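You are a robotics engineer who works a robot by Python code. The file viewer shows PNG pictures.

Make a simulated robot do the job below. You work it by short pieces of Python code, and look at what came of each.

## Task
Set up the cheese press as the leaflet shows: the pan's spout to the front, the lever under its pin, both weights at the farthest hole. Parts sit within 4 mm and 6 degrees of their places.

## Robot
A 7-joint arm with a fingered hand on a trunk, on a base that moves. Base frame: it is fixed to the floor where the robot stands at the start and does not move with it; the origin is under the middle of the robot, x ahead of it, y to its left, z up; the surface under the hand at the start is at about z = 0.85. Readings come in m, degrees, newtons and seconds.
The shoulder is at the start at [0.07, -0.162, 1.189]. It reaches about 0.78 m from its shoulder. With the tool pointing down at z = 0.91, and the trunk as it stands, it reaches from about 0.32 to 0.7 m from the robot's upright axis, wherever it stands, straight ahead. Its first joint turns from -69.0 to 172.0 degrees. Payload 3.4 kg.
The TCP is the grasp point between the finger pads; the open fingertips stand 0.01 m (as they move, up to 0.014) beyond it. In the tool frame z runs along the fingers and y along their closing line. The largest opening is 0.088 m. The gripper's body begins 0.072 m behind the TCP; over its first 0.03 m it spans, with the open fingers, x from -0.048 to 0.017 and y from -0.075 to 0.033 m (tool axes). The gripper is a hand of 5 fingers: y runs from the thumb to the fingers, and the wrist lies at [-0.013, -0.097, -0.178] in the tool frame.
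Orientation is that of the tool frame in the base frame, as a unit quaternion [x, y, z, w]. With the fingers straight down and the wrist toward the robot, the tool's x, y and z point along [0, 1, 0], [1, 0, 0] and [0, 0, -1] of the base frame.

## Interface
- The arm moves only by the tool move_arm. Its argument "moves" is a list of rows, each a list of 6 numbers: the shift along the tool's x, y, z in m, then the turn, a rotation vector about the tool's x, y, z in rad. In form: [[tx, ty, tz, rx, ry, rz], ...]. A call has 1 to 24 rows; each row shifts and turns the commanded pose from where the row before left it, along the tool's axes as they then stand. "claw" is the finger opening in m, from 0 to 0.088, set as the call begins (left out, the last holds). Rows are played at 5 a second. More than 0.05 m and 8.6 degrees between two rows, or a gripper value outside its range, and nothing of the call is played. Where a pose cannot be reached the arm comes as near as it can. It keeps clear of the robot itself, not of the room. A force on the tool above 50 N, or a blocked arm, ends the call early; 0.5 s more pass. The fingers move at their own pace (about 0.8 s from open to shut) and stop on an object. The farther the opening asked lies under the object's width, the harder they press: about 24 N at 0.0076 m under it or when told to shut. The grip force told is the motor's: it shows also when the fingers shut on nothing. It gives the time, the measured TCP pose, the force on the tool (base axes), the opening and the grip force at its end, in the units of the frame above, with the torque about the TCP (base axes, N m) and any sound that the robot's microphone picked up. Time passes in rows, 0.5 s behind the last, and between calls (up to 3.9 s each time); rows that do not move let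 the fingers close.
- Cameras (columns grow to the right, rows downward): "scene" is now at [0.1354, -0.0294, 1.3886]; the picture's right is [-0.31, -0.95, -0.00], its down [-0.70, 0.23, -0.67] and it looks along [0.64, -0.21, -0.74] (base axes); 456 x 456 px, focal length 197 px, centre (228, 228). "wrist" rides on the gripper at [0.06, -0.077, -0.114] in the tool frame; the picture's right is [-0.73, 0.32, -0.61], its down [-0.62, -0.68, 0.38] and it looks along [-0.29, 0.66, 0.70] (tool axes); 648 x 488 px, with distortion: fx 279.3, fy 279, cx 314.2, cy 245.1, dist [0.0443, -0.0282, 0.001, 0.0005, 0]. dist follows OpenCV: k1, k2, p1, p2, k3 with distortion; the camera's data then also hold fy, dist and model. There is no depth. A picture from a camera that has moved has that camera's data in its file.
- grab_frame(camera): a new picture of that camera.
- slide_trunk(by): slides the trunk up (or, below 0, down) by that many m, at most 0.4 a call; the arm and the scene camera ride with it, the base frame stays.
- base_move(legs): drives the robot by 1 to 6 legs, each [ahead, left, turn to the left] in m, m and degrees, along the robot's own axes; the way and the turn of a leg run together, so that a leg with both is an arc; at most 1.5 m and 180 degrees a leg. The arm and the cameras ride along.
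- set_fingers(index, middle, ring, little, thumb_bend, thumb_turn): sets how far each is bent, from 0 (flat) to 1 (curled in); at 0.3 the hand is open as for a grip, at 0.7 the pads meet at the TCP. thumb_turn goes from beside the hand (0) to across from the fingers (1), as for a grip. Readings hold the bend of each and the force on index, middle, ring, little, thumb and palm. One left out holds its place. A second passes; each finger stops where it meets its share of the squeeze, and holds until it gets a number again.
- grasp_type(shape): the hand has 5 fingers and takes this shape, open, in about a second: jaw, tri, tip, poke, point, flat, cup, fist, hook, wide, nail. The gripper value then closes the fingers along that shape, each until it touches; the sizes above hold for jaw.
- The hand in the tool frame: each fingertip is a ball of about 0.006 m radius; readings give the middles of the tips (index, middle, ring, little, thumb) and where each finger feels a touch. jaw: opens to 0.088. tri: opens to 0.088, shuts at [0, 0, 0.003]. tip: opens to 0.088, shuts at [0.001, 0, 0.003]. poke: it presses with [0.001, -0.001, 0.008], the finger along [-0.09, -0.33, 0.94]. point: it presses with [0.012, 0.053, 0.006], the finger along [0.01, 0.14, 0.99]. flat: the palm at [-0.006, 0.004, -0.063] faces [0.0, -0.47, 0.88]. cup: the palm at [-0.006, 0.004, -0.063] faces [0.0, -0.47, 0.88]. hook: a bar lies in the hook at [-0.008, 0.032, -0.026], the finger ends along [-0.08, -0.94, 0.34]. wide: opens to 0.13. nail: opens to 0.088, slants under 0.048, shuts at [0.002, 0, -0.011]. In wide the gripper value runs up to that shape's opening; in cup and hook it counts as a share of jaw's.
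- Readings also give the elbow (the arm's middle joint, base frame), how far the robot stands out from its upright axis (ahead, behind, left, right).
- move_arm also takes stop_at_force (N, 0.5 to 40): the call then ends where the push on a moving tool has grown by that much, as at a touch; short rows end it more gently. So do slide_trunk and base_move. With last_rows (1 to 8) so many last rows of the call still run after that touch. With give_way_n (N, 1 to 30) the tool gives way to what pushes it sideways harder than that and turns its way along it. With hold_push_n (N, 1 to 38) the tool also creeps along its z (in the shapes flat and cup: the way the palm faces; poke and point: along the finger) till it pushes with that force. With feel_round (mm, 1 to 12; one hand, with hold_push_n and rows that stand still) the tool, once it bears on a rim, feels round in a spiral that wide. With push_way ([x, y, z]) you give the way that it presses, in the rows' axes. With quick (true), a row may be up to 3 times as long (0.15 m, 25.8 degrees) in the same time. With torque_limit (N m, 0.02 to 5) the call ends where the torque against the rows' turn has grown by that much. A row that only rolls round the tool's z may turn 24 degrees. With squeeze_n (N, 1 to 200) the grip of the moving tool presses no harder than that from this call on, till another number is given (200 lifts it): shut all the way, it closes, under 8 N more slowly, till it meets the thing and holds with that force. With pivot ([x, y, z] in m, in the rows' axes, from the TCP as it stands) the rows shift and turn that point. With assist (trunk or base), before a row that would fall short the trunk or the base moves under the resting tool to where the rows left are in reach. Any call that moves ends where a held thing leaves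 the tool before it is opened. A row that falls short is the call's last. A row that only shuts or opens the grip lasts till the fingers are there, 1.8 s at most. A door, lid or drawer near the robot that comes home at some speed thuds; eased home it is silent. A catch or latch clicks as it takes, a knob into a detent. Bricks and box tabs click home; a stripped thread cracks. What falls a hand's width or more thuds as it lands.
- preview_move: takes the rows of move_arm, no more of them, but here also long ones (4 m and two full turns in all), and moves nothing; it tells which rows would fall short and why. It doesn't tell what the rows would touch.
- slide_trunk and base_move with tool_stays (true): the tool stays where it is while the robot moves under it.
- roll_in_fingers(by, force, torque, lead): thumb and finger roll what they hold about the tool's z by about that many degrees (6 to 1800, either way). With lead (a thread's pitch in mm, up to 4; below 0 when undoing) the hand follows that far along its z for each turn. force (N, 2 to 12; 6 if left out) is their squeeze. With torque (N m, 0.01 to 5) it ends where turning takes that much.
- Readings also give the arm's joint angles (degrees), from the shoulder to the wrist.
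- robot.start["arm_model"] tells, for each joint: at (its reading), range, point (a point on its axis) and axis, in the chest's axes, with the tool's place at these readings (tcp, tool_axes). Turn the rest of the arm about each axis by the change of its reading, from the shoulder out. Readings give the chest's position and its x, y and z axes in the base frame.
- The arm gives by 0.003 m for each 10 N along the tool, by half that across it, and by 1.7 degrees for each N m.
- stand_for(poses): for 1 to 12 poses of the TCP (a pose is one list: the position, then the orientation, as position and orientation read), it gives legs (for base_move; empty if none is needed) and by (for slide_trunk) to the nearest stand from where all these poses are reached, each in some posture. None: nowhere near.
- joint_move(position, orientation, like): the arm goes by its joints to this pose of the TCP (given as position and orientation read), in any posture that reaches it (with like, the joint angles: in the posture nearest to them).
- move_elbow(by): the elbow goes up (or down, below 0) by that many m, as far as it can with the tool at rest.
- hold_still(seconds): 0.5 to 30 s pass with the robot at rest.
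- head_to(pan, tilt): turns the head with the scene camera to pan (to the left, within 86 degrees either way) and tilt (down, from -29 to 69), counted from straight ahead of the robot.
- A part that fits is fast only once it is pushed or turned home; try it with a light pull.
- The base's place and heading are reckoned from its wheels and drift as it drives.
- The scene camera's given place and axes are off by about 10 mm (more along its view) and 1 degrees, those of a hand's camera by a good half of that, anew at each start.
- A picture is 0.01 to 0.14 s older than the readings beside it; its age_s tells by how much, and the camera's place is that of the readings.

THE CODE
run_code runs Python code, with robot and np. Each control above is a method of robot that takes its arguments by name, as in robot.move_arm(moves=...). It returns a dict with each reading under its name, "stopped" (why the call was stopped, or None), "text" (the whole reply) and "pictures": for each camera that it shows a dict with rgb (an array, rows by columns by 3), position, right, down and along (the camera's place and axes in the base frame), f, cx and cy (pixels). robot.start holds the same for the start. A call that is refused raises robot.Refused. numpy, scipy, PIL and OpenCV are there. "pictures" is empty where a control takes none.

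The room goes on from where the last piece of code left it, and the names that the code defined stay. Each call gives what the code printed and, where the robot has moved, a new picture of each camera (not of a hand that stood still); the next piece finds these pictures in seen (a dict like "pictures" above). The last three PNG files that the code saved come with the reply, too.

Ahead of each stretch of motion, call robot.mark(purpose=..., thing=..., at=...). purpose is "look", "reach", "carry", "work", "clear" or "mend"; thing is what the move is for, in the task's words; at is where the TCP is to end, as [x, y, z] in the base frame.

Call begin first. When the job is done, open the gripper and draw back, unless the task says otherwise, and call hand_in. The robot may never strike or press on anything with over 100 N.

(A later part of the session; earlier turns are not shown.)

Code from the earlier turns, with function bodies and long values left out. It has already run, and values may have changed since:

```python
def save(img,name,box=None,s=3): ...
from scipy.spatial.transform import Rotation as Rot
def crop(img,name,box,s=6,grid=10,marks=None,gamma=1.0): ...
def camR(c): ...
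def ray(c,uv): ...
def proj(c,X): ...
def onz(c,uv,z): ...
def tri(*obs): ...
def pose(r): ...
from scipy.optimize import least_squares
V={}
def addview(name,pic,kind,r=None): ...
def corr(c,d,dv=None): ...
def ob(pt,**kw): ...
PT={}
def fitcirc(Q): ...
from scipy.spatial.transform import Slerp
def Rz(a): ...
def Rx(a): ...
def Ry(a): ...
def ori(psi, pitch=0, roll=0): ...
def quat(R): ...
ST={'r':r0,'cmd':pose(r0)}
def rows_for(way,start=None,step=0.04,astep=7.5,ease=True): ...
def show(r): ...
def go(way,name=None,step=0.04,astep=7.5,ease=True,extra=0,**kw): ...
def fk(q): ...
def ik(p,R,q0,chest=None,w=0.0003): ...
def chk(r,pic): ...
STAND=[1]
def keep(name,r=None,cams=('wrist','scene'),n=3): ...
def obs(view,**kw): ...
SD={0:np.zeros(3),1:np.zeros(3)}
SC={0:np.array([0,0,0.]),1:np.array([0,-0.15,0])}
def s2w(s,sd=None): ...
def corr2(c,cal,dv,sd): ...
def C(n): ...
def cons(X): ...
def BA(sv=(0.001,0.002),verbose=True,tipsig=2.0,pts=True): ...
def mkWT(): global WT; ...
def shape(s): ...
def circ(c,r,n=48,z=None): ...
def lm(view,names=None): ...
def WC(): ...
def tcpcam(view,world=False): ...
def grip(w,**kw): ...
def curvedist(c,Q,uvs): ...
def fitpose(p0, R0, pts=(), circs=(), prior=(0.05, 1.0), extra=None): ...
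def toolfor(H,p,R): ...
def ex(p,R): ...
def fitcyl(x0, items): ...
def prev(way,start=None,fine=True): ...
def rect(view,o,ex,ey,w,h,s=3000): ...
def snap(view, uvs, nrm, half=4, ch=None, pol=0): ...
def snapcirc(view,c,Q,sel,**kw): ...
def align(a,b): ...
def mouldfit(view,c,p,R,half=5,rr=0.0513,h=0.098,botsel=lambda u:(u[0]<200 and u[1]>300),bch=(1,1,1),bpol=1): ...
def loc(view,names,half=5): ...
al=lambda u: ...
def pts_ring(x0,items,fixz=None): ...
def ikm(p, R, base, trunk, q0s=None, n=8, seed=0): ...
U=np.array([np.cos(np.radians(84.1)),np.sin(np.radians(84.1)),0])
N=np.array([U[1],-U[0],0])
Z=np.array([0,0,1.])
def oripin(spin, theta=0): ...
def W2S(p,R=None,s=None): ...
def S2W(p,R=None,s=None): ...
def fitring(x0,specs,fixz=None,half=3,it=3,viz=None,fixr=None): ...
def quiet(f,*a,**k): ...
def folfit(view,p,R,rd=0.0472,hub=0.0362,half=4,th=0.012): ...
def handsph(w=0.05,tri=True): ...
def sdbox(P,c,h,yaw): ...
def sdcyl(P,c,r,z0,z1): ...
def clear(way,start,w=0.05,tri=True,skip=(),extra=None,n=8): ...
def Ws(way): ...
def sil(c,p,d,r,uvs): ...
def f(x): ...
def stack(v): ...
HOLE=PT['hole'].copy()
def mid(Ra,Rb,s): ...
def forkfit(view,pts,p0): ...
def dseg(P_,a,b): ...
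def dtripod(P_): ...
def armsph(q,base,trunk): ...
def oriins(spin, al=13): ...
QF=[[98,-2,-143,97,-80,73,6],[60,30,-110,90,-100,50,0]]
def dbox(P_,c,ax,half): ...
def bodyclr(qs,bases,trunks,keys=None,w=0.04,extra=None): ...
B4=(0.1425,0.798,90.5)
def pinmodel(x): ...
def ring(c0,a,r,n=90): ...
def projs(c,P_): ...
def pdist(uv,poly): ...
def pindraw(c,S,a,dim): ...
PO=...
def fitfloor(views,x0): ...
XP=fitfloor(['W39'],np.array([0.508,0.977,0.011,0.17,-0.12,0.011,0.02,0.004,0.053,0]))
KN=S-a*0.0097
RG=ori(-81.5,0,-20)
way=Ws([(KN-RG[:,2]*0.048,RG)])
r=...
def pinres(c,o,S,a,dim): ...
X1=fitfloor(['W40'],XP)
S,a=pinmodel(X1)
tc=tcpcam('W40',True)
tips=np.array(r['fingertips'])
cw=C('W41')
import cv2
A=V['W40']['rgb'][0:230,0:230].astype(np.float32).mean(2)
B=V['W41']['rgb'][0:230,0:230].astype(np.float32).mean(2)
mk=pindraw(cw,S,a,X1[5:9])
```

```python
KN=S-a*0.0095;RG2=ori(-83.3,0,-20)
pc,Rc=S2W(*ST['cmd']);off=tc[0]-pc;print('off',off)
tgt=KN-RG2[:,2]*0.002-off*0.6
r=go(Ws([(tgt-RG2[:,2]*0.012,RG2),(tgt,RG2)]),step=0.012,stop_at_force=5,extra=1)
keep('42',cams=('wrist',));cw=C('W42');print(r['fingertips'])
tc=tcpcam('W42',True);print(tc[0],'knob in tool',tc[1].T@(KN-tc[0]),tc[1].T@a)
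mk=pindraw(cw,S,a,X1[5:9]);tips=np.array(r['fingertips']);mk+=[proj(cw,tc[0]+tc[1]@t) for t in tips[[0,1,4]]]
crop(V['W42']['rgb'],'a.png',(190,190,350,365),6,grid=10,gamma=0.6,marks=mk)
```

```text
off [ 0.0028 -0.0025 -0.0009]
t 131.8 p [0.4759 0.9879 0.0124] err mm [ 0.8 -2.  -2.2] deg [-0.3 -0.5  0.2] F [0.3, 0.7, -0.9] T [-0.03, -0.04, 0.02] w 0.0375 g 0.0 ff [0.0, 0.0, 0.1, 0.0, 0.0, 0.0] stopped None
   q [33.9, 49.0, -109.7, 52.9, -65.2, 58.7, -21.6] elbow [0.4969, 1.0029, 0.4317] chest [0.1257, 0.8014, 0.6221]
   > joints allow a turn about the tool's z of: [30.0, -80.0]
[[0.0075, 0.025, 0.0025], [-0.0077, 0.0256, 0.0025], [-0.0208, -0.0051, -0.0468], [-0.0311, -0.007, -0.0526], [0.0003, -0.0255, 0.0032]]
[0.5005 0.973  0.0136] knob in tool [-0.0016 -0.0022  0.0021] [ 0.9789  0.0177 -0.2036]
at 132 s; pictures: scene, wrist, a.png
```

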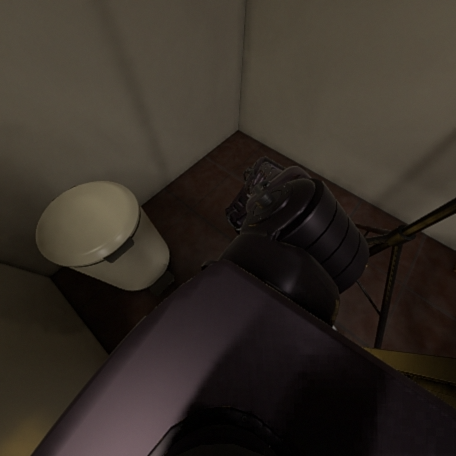

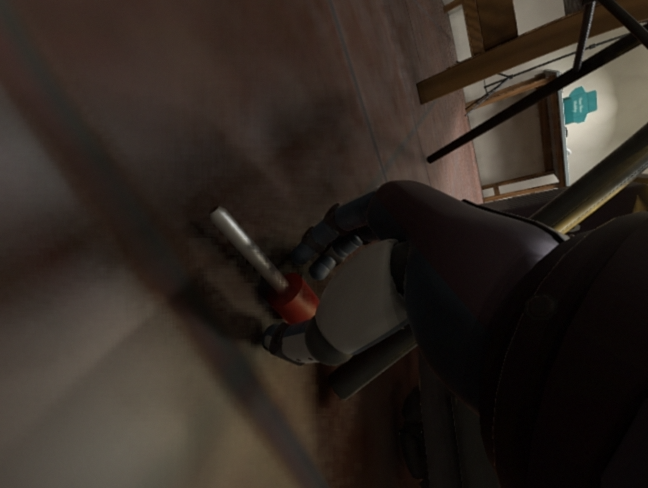

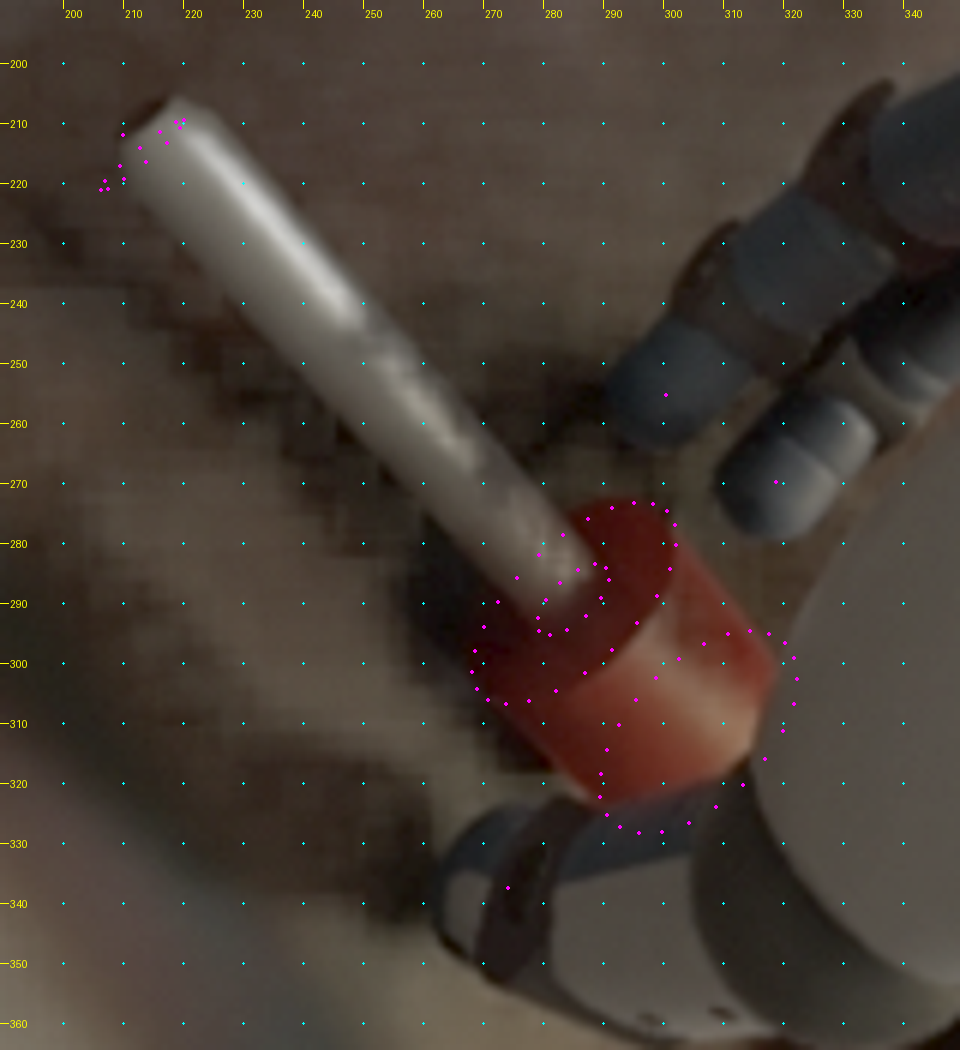

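```python
PO['W42']=dict(shaft=[(226.5,208.7),(287.8,282.8),(210.3,220.3),(274.5,289.5)],knob=[(302.8,279.5),(317.5,297.8),(271.2,307),(286.2,322)],front=[(289.5,273.7),(296.2,272),(302,282.8),(294.5,297),(282.8,305.3)],tip=(214,209.2))
def fitfree(views,x0,sig=0.001):
    def f(x):
        S,a=pinmodel(x);dim=x[5:9];res=[]
        for i,v in enumerate(views):
            dv=x[9+3*i:12+3*i];res+=pinres(C(v),PO[v],S+dv,a,dim);res+=list(dv/sig*0.6)
        return res
    s=least_squares(f,np.r_[x0[:9],np.zeros(3*len(views))],x_scale=[1e-3]*3+[.02,.02]+[1e-3]*(4+3*len(views)));S,a=pinmodel(s.x)
    print('S',S,'dir',np.degrees(s.x[3:5]),'dim',s.x[5:9],'dv',(s.x[9:]*1000).round(1),'rms',np.sqrt(np.mean(s.fun**2)).round(2));return s.x
X3=fitfree(['W39','W40','W42'],X1);X4=fitfree(['W40','W42'],X1)
S,a=pinmodel(X3);S=S+X3[-3:]
print('shoulder in tool',tc[1].T@(S-tc[0]),'mid',tc[1].T@(S-a*0.0095-tc[0]),tc[1].T@a)
mk=pindraw(cw,S,a,X3[5:9]);crop(V['W42']['rgb'],'a.png',(190,190,350,365),6,grid=10,gamma=0.6,marks=mk)
```

```text
S [0.5087 0.9778 0.0124] dir [10.8702  2.276 ] dim [0.0108 0.0214 0.0038 0.0553] dv [-1.1  0.7 -0.   0.7 -0.3  0.3  0.4 -0.4 -0.3] rms 0.41
S [0.5075 0.9754 0.0098] dir [10.6665  2.015 ] dim [0.0111 0.0216 0.0038 0.0565] dv [ 0.1  0.1 -0.  -0.1 -0.1  0. ] rms 0.42
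shoulder in tool [ 0.009  -0.0033 -0.0017] mid [ 0.0002 -0.0027  0.0018] [ 0.9255 -0.0676 -0.3726]
at 132 s; pictures: a.png
```

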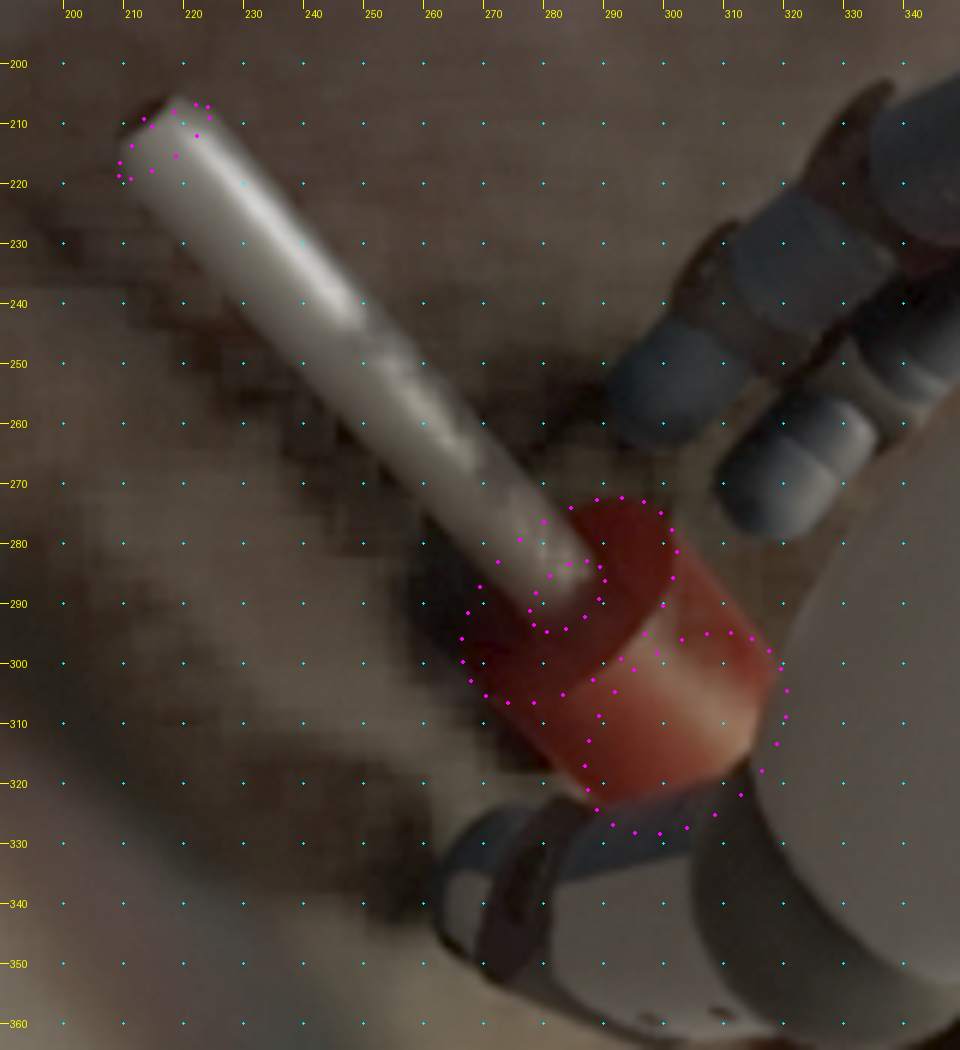

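```python
r=robot.move_arm(moves=[[0]*6]*2,claw=0.0,squeeze_n=7);ST['r']=r;show(r);print(r['fingertips']);print(r['text'])
keep('43',cams=('wrist',));cw=C('W43')
mk=pindraw(cw,S,a,X3[5:9]);crop(V['W43']['rgb'],'a.png',(190,190,350,365),6,grid=10,gamma=0.6,marks=mk)
```

```text
t 133.3 p [0.4759 0.988  0.0124] err mm [ 0.8 -1.9 -2.2] deg [-0.3 -0.5  0.2] F [-0.4, -1.1, 0.3] T [-0.01, -0.01, 0.0] w 0.0159 g 6.6 ff [3.6, 2.7, 0.0, 0.0, 6.5, 0.0] stopped None
   q [33.9, 49.0, -109.7, 52.9, -65.2, 58.7, -21.5] elbow [0.4969, 1.0029, 0.4317] chest [0.1257, 0.8014, 0.6221]
   > mean force: [-0.07, -0.09, 0.59]
   > touch: [[0.0074, 0.0094, 0.0026], [-0.0069, 0.0098, 0.0039], -, -, [-0.0009, -0.0121, 0.0033]]
   > joints allow a turn about the tool's z of: [30.0, -80.0]
[[0.0071, 0.0127, 0.0041], [-0.0064, 0.0141, 0.0031], [-0.0208, -0.0045, -0.0505], [-0.0302, -0.0064, -0.0549], [0.0001, -0.0157, 0.0033]]
time: 133.3
position: [0.4759, 0.988, 0.0124]
orientation: [0.983, 0.073, -0.169, 0.016]
force: [-0.4, -1.1, 0.3]
mean force: [-0.07, -0.09, 0.59]
wrist_torque: [-0.01, -0.01, 0.0]
width: 0.0159
grip_force: 6.6
shape: tri
bend: [0.63, 0.63, 0.98, 0.99, 0.62, 1.0]
finger forces: [3.6, 2.7, 0.0, 0.0, 6.5, 0.0]
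fingertips: [[0.0071, 0.0127, 0.0041], [-0.0064, 0.0141, 0.0031], [-0.0208, -0.0045, -0.0505], [-0.0302, -0.0064, -0.0549], [0.0001, -0.0157, 0.0033]]
touch: [[0.0074, 0.0094, 0.0026], [-0.0069, 0.0098, 0.0039], -, -, [-0.0009, -0.0121, 0.0033]]
joint angles: [33.9, 49.0, -109.7, 52.9, -65.2, 58.7, -21.5]
elbow: [0.4969, 1.0029, 0.4317]
joints allow a turn about the tool's z of: [30.0, -80.0]
trunk travel left (down, up): [-0.106, 0.834]
robot x, y, heading: [0.126, 0.801, 92.2]
stands out: [0.33, 0.261, 0.261, 0.471]
chest position: [0.1257, 0.8014, 0.6221]
chest axes: [[-0.0383, 0.9993, -0.0001], [-0.9993, -0.0383, 0.0022], [0.0022, 0.0002, 1.0]]
head pan, tilt: [-55.0, 61.9]
at 133 s; pictures: scene, wrist, a.png
```

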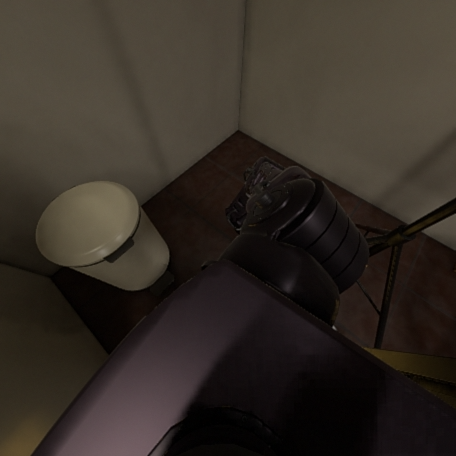

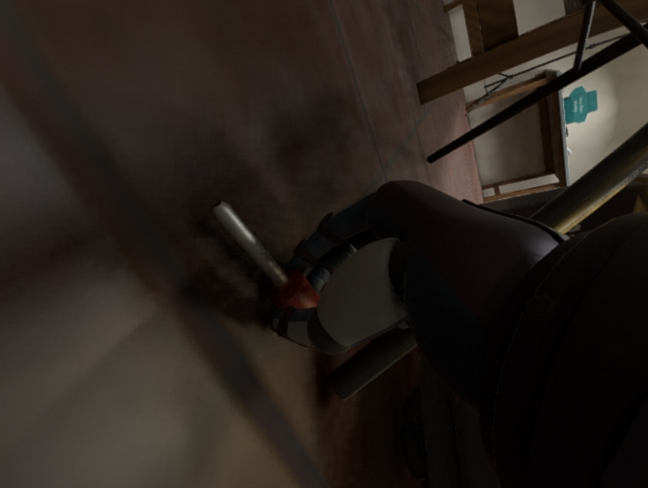

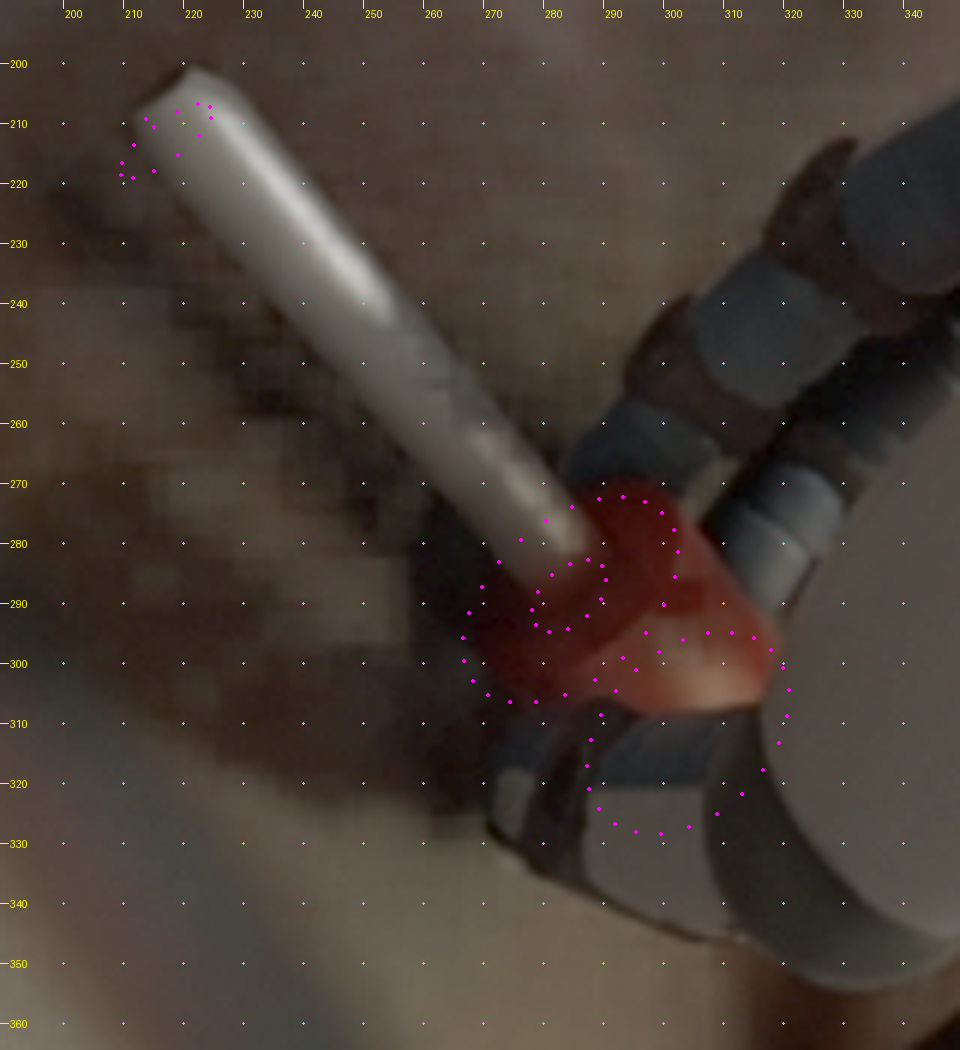

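```python
robot.mark(purpose='mend',thing='pin',at=[0.52,0.99,0.12])
p,R=ST['cmd']
r=go([(p-R[:,2]*0.02,R),(p-R[:,2]*0.07+Z*0.03,R)],step=0.02)
keep('44',cams=('wrist',));print(r['fingertips'])
crop(V['W44']['rgb'],'a.png',(190,190,350,365),6,grid=10,gamma=0.6,marks=mk)
```

```text
t 135.1 p [0.4995 0.9931 0.11  ] err mm [ 0.7 -0.3 -0.3] deg [-0.3 -0.5  0.2] F [0.5, 0.4, -0.1] T [0.04, 0.05, 0.01] w 0.016 g 6.8 ff [3.9, 2.8, 0.0, 0.0, 6.6, 0.1] stopped None
   q [46.5, 68.0, -111.6, 80.0, -74.4, 63.7, -10.9] elbow [0.556, 0.9809, 0.5176] chest [0.1258, 0.8014, 0.6221]
   > touch: [[0.0074, 0.0084, 0.0033], [-0.0074, 0.0106, 0.0042], -, -, [-0.0007, -0.0123, 0.0035]]
   > joints allow a turn about the tool's z of: [240.0, -90.0]
[[0.0074, 0.0126, 0.0029], [-0.0064, 0.0141, 0.0031], [-0.0212, -0.0039, -0.0549], [-0.031, -0.0053, -0.0593], [0.0001, -0.0157, 0.0033]]
at 135 s; pictures: scene, wrist, a.png
```

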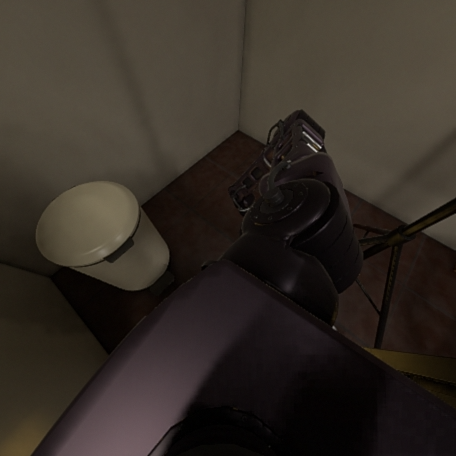

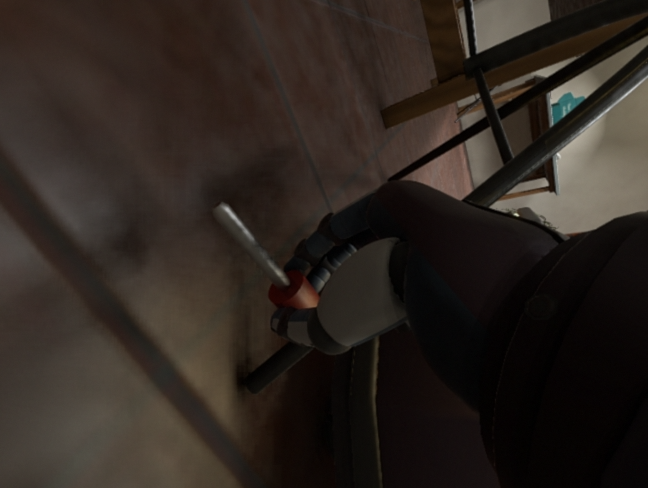

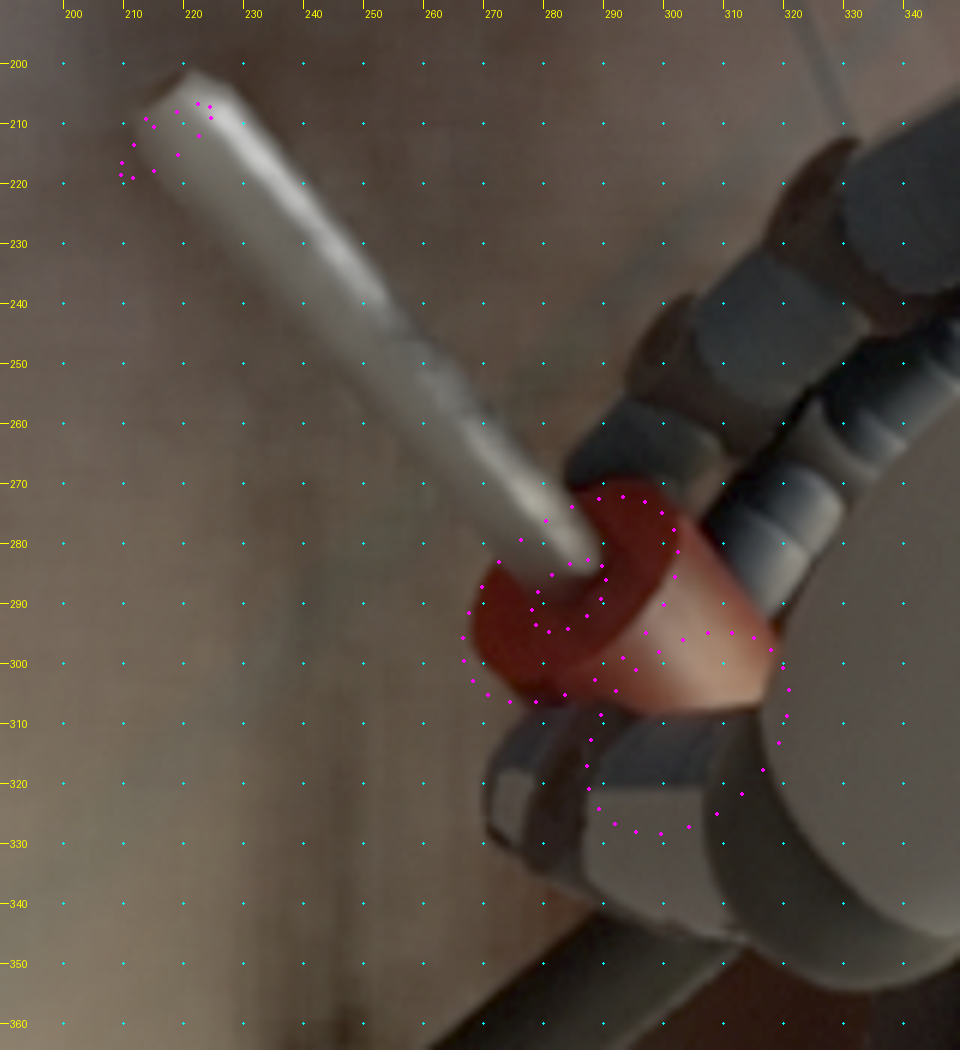

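```python
robot.mark(purpose='mend',thing='pin',at=[0.5,0.99,0.91])
qn=np.array(r['joint_angles'] if 'joint_angles' in r else r['joint angles'])
print(bodyclr([qn]*15,[B4]*15,np.linspace(-0.57,0.23,15)))
for by in(0.4,0.4):
    r=robot.slide_trunk(by=by);ST['r']=r;ST['cmd']=pose(r);show(r)
    if r['stopped']:break
def oriins(spin,al=20):
    s=np.radians(spin);z0=-np.cos(s)*Z+np.sin(s)*U;R0=np.array([N,np.cross(z0,N),z0]).T
    return R0@Ry(-al)
for b in[(-0.018,0.25,0),(-0.018,0.15,0),(-0.05,0.2,0),(-0.018,0.08,0)]:
  for sp in(20,30,40,50):
    print(b,sp,[(lambda m:(float(m[0]),m[1].astype(int).tolist()))(ikm(HOLE-N*d,oriins(sp),b,0.233,QF[:1])) for d in(0.12,0.015)])
```

```text
{'tripod': (0.056, 0, 26)}
t 140.8 p [0.4993 0.9933 0.5091] err mm [0. 0. 0.] deg [0. 0. 0.] F [-0.4, 0.1, -0.4] T [-0.01, 0.01, 0.0] w 0.016 g 7.1 ff [3.9, 2.9, 0.0, 0.0, 6.6, 0.0] stopped None
   q [49.4, 68.2, -115.2, 81.0, -73.4, 62.9, -10.7] elbow [0.5579, 0.9861, 0.9173] chest [0.1263, 0.8022, 1.0189]
   > touch: [[0.0062, 0.0085, 0.0032], [-0.0065, 0.0089, 0.0042], -, -, [0.0005, -0.0113, 0.0028]]
t 146.7 p [0.5008 0.9914 0.9099] err mm [0. 0. 0.] deg [0. 0. 0.] F [-0.1, -0.6, -0.3] T [0.06, 0.03, 0.03] w 0.0153 g 7.2 ff [4.3, 2.5, 0.0, 0.0, 6.8, 0.0] stopped None
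   q [48.9, 68.1, -114.6, 80.8, -73.6, 63.0, -10.7] elbow [0.5584, 0.988, 1.3194] chest [0.1277, 0.8026, 1.4198]
   > touch: [[0.0079, 0.0102, 0.0027], [-0.0078, 0.0102, 0.0039], -, -, [0.001, -0.0107, 0.0027]]
(-0.018, 0.25, 0) 20 [(10.2, [100, 36, -137, 118, -87, 70, -19]), (8.9, [99, 29, -137, 92, -75, 72, -41])]
(-0.018, 0.25, 0) 30 [(12.2, [96, 47, -130, 120, -90, 69, -27]), (11.3, [96, 37, -130, 93, -76, 70, -48])]
(-0.018, 0.25, 0) 40 [(14.3, [89, 56, -122, 119, -91, 67, -36]), (14.9, [93, 44, -125, 93, -74, 66, -56])]
(-0.018, 0.25, 0) 50 [(17.4, [80, 63, -112, 118, -88, 64, -48]), (17.2, [88, 49, -119, 91, -71, 64, -66])]
(-0.018, 0.15, 0) 20 [(14.2, [99, 18, -133, 113, -78, 67, -10]), (9.8, [98, 14, -135, 87, -67, 71, -34])]
(-0.018, 0.15, 0) 30 [(16.2, [95, 28, -127, 117, -85, 65, -13]), (13.2, [95, 23, -128, 91, -71, 68, -37])]
(-0.018, 0.15, 0) 40 [(20.1, [90, 37, -123, 119, -89, 61, -19]), (16.2, [91, 31, -122, 93, -74, 65, -43])]
(-0.018, 0.15, 0) 50 [(23.5, [84, 45, -116, 120, -91, 57, -28]), (19.1, [85, 38, -114, 94, -74, 62, -50])]
(-0.05, 0.2, 0) 20 [(12.1, [100, 25, -135, 109, -79, 69, -21]), (7.9, [98, 18, -136, 80, -67, 73, -44])]
(-0.05, 0.2, 0) 30 [(14.1, [96, 35, -129, 112, -83, 67, -26]), (11.1, [95, 26, -130, 83, -70, 70, -49])]
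(-0.05, 0.2, 0) 40 [(16.4, [90, 44, -121, 113, -86, 65, -33]), (14.2, [92, 34, -123, 84, -70, 67, -55])]
(-0.05, 0.2, 0) 50 [(19.2, [82, 52, -113, 112, -85, 62, -43]), (16.5, [86, 39, -117, 83, -68, 64, -64])]
(-0.018, 0.08, 0) 20 [(14.7, [98, 5, -130, 105, -71, 66, -8]), (8.8, [97, 3, -134, 79, -61, 72, -32])]
(-0.018, 0.08, 0) 30 [(17.9, [94, 15, -125, 110, -80, 63, -8]), (13.4, [94, 12, -127, 85, -67, 68, -33])]
(-0.018, 0.08, 0) 40 [(20.3, [88, 24, -119, 114, -87, 61, -11]), (17.6, [90, 20, -121, 89, -71, 63, -37])]
(-0.018, 0.08, 0) 50 [(26.8, [85, 32, -117, 117, -91, 54, -17]), (22.8, [86, 27, -117, 91, -72, 58, -43])]
at 147 s; pictures: scene, wrist
```

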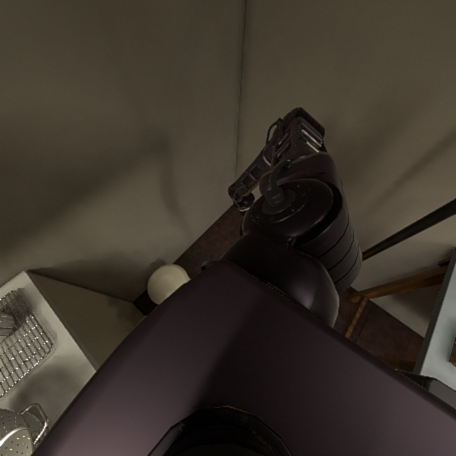

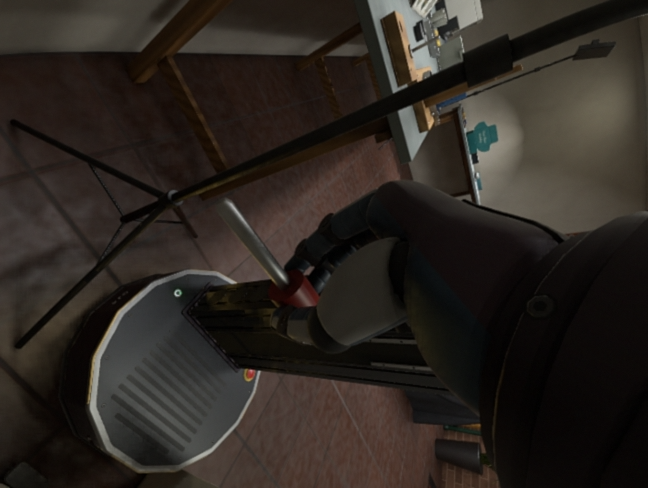

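```python
keep('45',cams=('wrist',));print(r['fingertips'],r['time'])
crop(V['W45']['rgb'],'a.png',(190,180,350,355),6,grid=10,gamma=0.6)
crop(V['W44']['rgb'],'b.png',(190,180,350,355),6,grid=10,gamma=0.6)
```

```text
[[0.0078, 0.014, 0.0039], [-0.0086, 0.014, 0.003], [-0.0212, -0.0039, -0.0549], [-0.031, -0.0053, -0.0593], [0.0001, -0.0157, 0.0033]] 146.7
at 147 s; pictures: a.png, b.png
```

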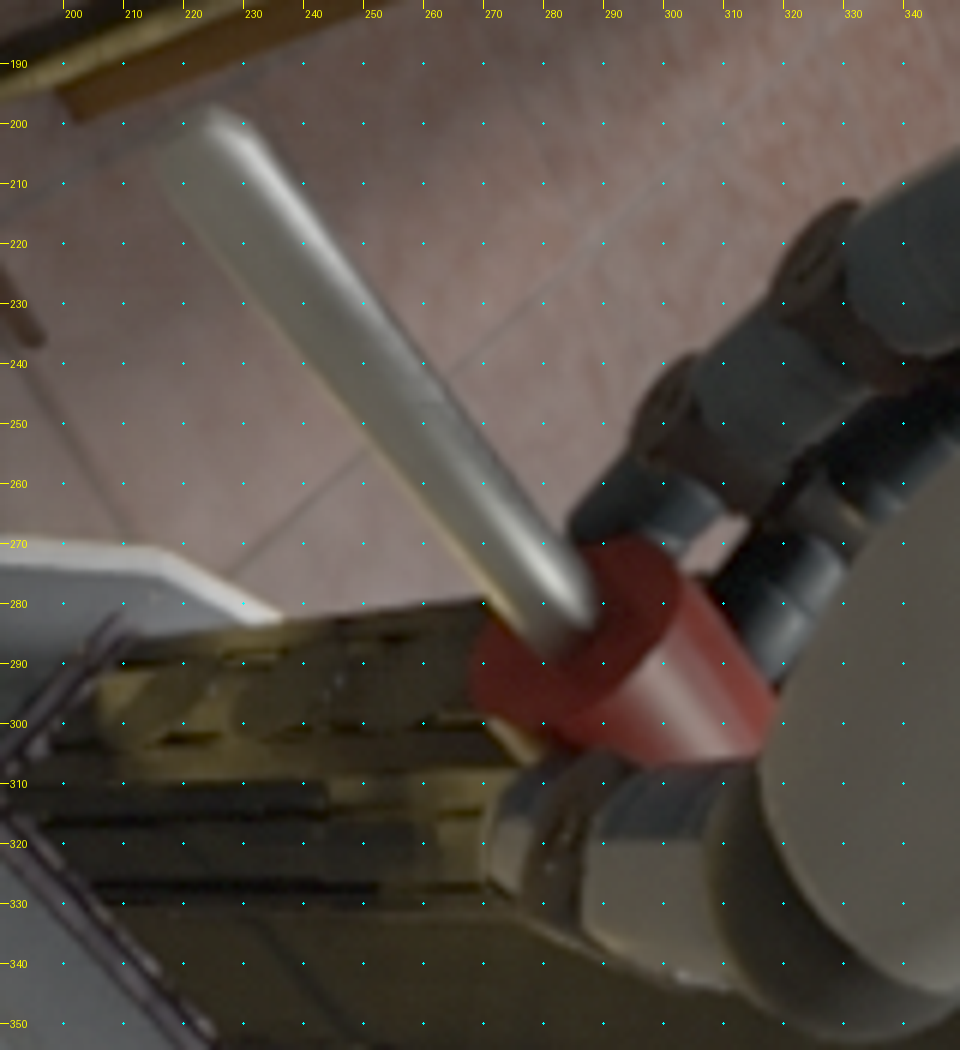

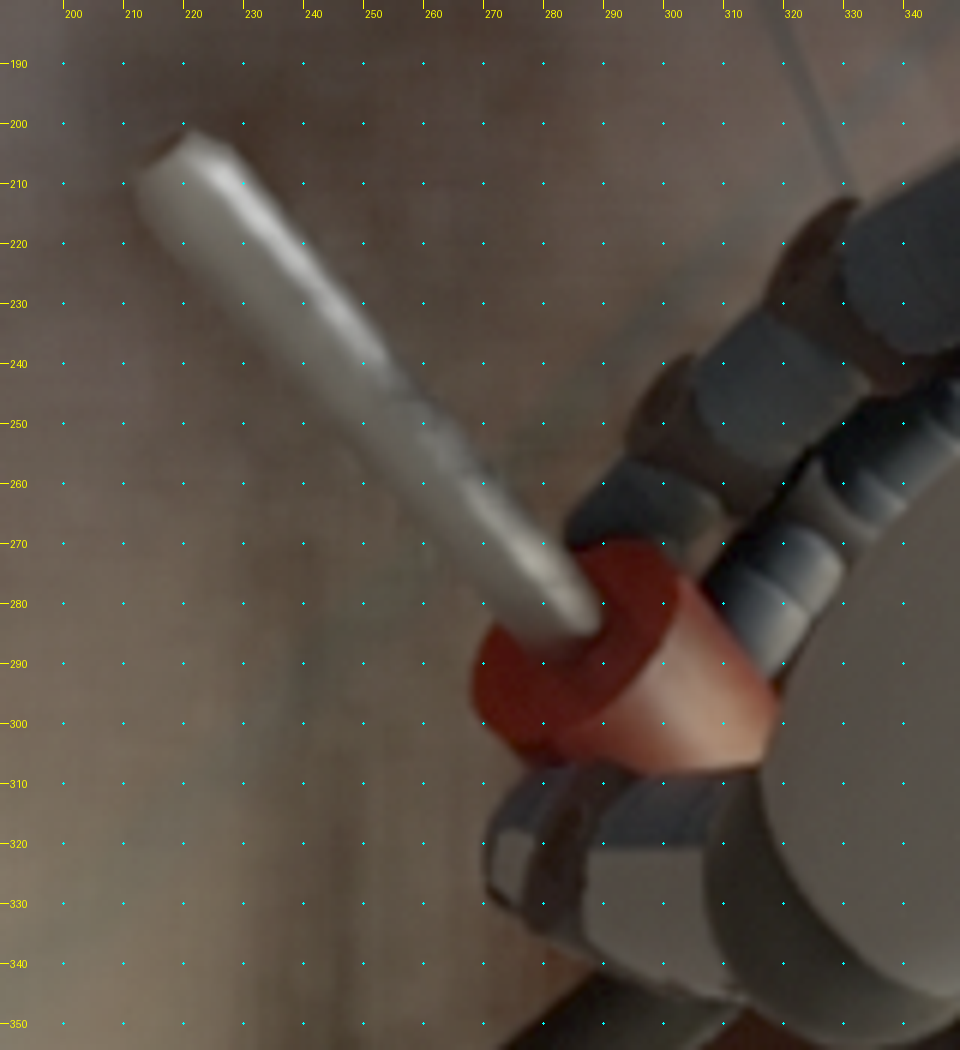

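```python
B5=(-0.018,0.15,0);RI=oriins(35)
pc=HOLE-N*0.115+Z*0.07;m=ikm(pc,RI,B5,0.233,QF[:1]);print(pc,m)
bs=[(0.1425-0.158*s,0.798-0.271*s,90.5) for s in np.linspace(0,1,8)]+[(-0.015,y,90.5) for y in np.linspace(0.527,0.15,9)]+[(-0.015,0.15,a) for a in np.linspace(90,0,16)]
PINS=np.array([[0.93*t,0,-0.36*t,0.005] for t in(0.03,0.05,0.067)])
print(bodyclr([m[1]]*len(bs),bs,[0.233]*len(bs),extra=PINS))
Ro=Rz(92.2);pl=Ro@(pc-[B5[0],B5[1],0])+[0.126,0.801,0];Rl=Ro@RI
p,R=ST['cmd']
# arc round the robot's axis
def polar(p,c0): d=p[:2]-c0;return np.hypot(*d),np.arctan2(d[1],d[0])
c0=np.array([0.126,0.801]);r0,a0=polar(p,c0);r1,a1=polar(pl,c0);sl=Slerp([0,1],Rot.from_matrix([R,Rl]))
way=[(np.r_[c0+(r0+(r1-r0)*s)*np.array([np.cos(a0+(a1-a0)*s),np.sin(a0+(a1-a0)*s)]),p[2]+(pl[2]-p[2])*s],sl(s).as_matrix()) for s in np.linspace(0,1,6)[1:]]
prev(way)
for w in way: print(ikm(w[0],w[1],(0.126,0.801,92.2),0.233,QF[:1])[:2])
```

```text
[0.3152 0.0836 1.1532] (np.float64(16.2), array([ 106.,   33., -126.,  122.,  -75.,   65.,  -18.]), array([ 0.3346, -0.3138,  1.4793]))
{'post': (0.054, 32, 68), 'mould': (0.177, 32, 18), 'pusher': (0.122, 32, 22), 'tripod': (0.184, 12, 5)}
12 rows: every row is in reach
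(np.float64(12.7), array([  63.,   67., -119.,   94.,  -81.,   68.,   -9.]))
(np.float64(10.6), array([  78.,   61., -125.,  104.,  -82.,   70.,  -10.]))
(np.float64(11.1), array([  90.,   53., -129.,  113.,  -81.,   70.,  -11.]))
(np.float64(13.2), array([  98.,   43., -129.,  118.,  -79.,   68.,  -14.]))
(np.float64(16.2), array([ 106.,   33., -126.,  122.,  -75.,   65.,  -18.]))
at 147 s; pictures: scene, wrist
```

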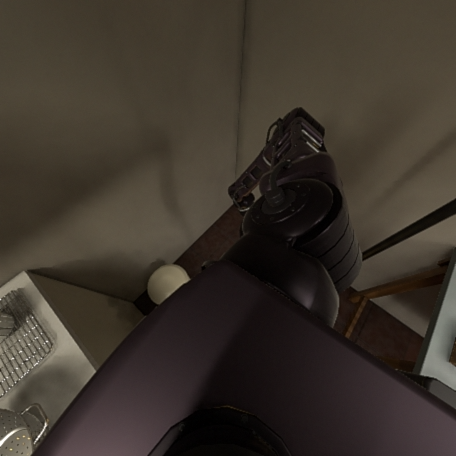

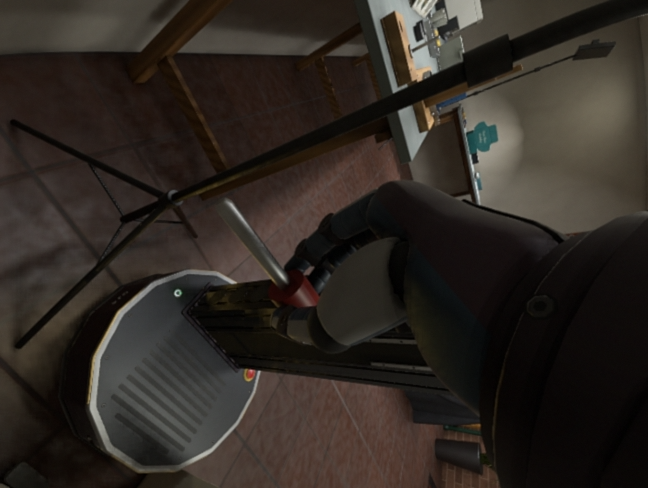

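```python
robot.mark(purpose='carry',thing='pin',at=pc.tolist())
r=go(way,squeeze_n=5);print(r['fingertips'])
so=r['stands_out'] if 'stands_out' in r else None;print(so,[k for k in r])
if not r['stopped'] and r['elbow'][0]<0.47:
    r=robot.base_move(legs=[[-0.27,0.16,0],[-0.375,0,0],[0,0,-90]]);ST['r']=r;ST['cmd']=pose(r);show(r)
    r=robot.head_to(pan=-15,tilt=55);ST['r']=r;print(r['text'])
    STAND[0]=5;SD[5]=np.zeros(3);SC[5]=np.array([-0.018,0.15,0])
    keep('46')
```

```text
t 150.4 p [0.1766 1.1373 1.1538] err mm [-3.   0.7  0.6] deg [-0.   0.   0.3] F [0.1, 0.4, -1.1] T [-0.02, -0.02, -0.03] w 0.0143 g 5.2 ff [3.3, 1.8, 0.0, 0.0, 4.9, 0.1] stopped None
   q [99.4, 36.3, -117.9, 122.8, -78.9, 71.2, -16.5] elbow [0.4352, 1.1475, 1.4549] chest [0.1251, 0.8045, 1.4252]
   > touch: [[0.0078, 0.0089, 0.0033], [-0.007, 0.0097, 0.0037], -, -, [0.0017, -0.012, 0.003]]
   > joints allow a turn about the tool's z of: [360.0, -200.0]
[[0.009, 0.0134, 0.0043], [-0.0076, 0.0138, 0.0042], [-0.0209, -0.0038, -0.0546], [-0.0315, -0.0045, -0.0585], [0.0001, -0.0157, 0.0033]]
None ['stopped', 'text', 'time', 'position', 'orientation', 'force', 'wrist_torque', 'width', 'grip_force', 'shape', 'bend', 'finger forces', 'fingertips', 'touch', 'joint angles', 'elbow', "joints allow a turn about the tool's z of", 'trunk travel left (down, up)', 'robot x, y, heading', 'stands out', 'chest position', 'chest axes', 'head pan, tilt', 'pictures']
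t 158.3 p [0.3195 0.0767 1.1556] err mm [0. 0. 0.] deg [0. 0. 0.] F [-0.4, 0.1, -1.1] T [0.0, 0.0, -0.02] w 0.0143 g 5.0 ff [3.3, 1.8, 0.0, 0.1, 4.9, 0.1] stopped None
   q [99.5, 36.4, -117.9, 122.7, -78.8, 71.3, -16.5] elbow [0.3097, -0.1824, 1.4548] chest [-0.0105, 0.1477, 1.4245]
   > touch: [[0.0082, 0.0095, 0.0033], [-0.0068, 0.0104, 0.0037], -, -, [0.0008, -0.0114, 0.0029]]
time: 159.8
position: [0.3198, 0.0771, 1.1556]
orientation: [0.94, -0.008, -0.146, -0.308]
force: [0.3, -0.2, -0.2]
wrist_torque: [0.02, 0.03, 0.0]
width: 0.0151
grip_force: 5.0
shape: tri
bend: [0.62, 0.62, 1.0, 1.0, 0.62, 1.0]
finger forces: [2.8, 1.9, 0.0, 0.0, 4.5, 0.1]
fingertips: [[0.009, 0.0134, 0.0043], [-0.0076, 0.0138, 0.0042], [-0.0209, -0.0038, -0.0546], [-0.0315, -0.0045, -0.0585], [0.0001, -0.0157, 0.0033]]
touch: [[0.0082, 0.0091, 0.0035], [-0.0072, 0.0099, 0.0036], -, -, [-0.0003, -0.0115, 0.0036]]
joint angles: [99.5, 36.4, -117.9, 122.7, -78.8, 71.3, -16.6]
elbow: [0.3097, -0.1824, 1.4548]
trunk travel left (down, up): [-0.911, 0.029]
robot x, y, heading: [-0.0093, 0.153, -1.9]
stands out: [0.456, 0.261, 0.261, 0.398]
chest position: [-0.0102, 0.1479, 1.4245]
chest axes: [[0.9995, -0.0309, -0.0008], [0.031, 0.9995, 0.0015], [0.0007, -0.0015, 1.0]]
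head pan, tilt: [-14.9, 55.0]
at 160 s; pictures: scene, wrist
```

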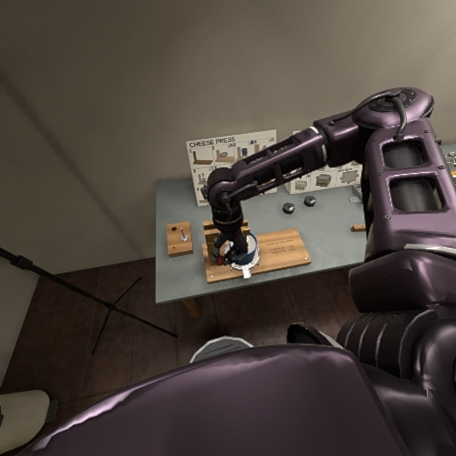

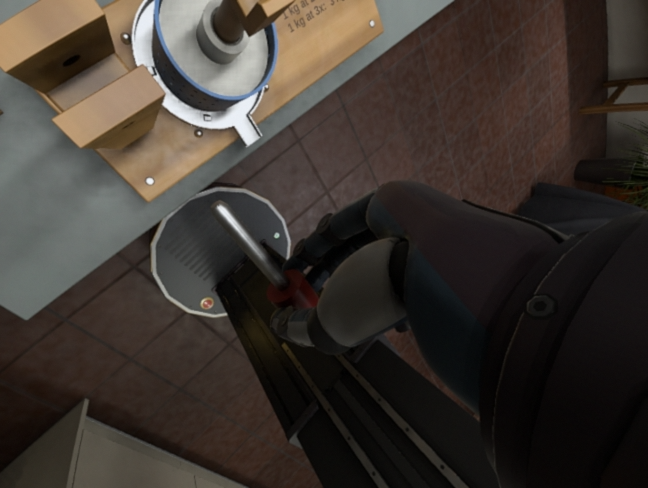

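```python
cw=C('W46')
names=[k for k in PT if k in('postFL','postFR','postBR','postBL','postFRi','postBRi','hole','holeB','slotF','slotB','postbotFR','sFL','sFR','sBL','sBR','scrFL','scrFR','bFL','bFR','tableFL')]
for k in names: print(k,PT[k].round(4),proj(cw,PT[k]).round(1))
crop(V['W46']['rgb'],'a.png',(0,0,220,220),4.6,grid=10,gamma=0.9,marks=[proj(cw,PT[k]) for k in names])
crop(V['W46']['rgb'],'b.png',(190,180,350,355),6,grid=10,gamma=0.6)
```

```text
postFL [0.4321 0.0937 1.1134] [ 70.4 149.6]
postFR [0.4275 0.0494 1.1132] [158.   93.7]
postBR [0.4748 0.0445 1.1136] [ 67.2 -23.6]
postBL [0.4793 0.0891 1.1135] [-34.4  42.6]
hole [0.4298 0.0716 1.0832] [120.5 125.2]
postbotFR [0.4285 0.0498 0.8794] [149.  126.1]
sBL [0.5008 0.0052 0.8833] [120.8  35.9]
sBR [ 0.4901 -0.1018  0.8832] [205.9 -13.1]
sFL [0.3939 0.0158 0.8833] [195.5 132.4]
sFR [ 0.383  -0.0912  0.8832] [262.8  85.2]
scrFR [ 0.351  -0.2908  0.8797] [370.7  19.8]
bFR [ 0.3311 -0.3075  0.8788] [383.1  27.3]
bFL [0.3735 0.1184 0.8788] [145.5 202.3]
scrFL [0.3898 0.0977 0.8796] [146.7 180.6]
tableFL [0.3636 0.3189 0.8494] [ 24.8 320.8]
postFRi [0.4409 0.0479 1.1137] [134.5  62.9]
postBRi [0.461  0.0458 1.1135] [95.2 12.6]
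holeB [0.4633 0.0681 1.0832] [62.  60.2]
slotF [0.4412 0.0482 1.0568] [136.2  86.3]
slotB [0.4614 0.0459 1.0577] [107.6  50.1]
at 160 s; pictures: a.png, b.png
```

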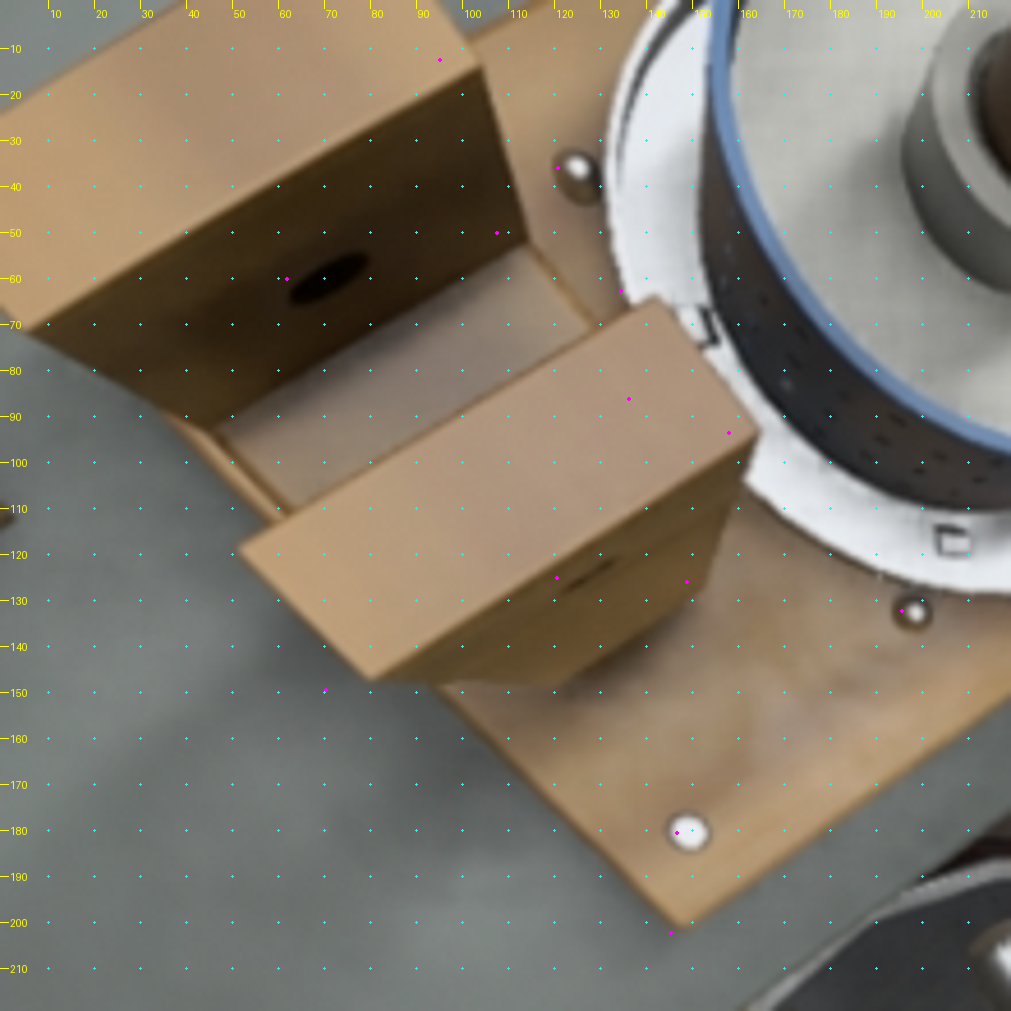

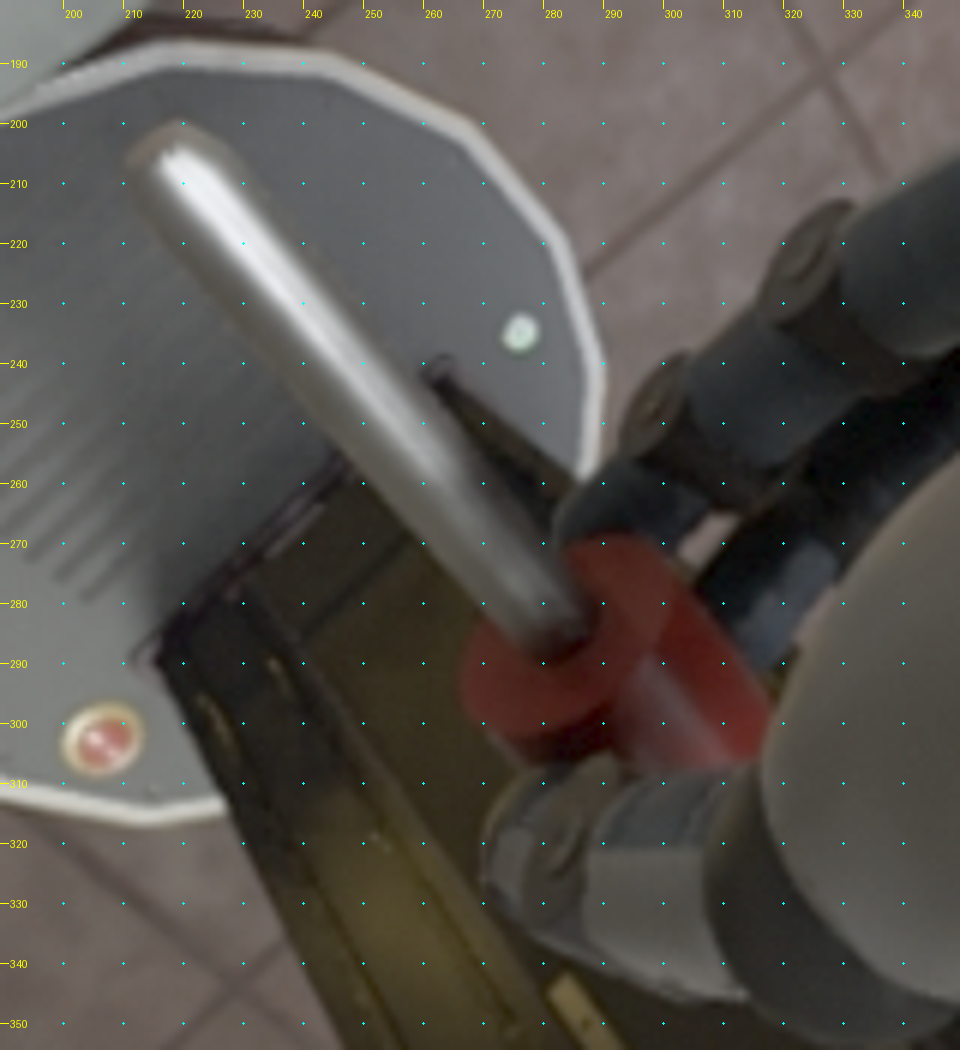

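```python
cs=C('S46')
crop(V['S46']['rgb'],'a.png',(160,195,320,295),6.4,grid=10,gamma=0.7,marks=lm('S46',names+['w1','w2','pegtop','blkFL','blkBR','blkBL','scrBR']))
crop(V['W46']['rgb'],'b.png',(220,0,400,160),5.6,grid=10,gamma=0.9,marks=[proj(cw,PT[k]) for k in names])
for k in ['w1','w2','pegtop','blkFL','blkBR','blkBL','scrBR','scrFR','scrFL','bFL','bFR','bBR','tableFL']: print(k,proj(cs,PT[k]).round(1))
```

```text
w1 [288. 206.]
w2 [309.5 198.7]
pegtop [180.7 228.4]
blkFL [167.4 253.7]
blkBR [188.2 221. ]
blkBL [166.  224.4]
scrBR [292.8 231. ]
scrFR [305.3 257.3]
scrFL [211.  275.8]
bFL [206.9 281.4]
bFR [311.3 260.6]
bBR [295.1 227.2]
tableFL [155.6 302.4]
at 160 s; pictures: a.png, b.png
```

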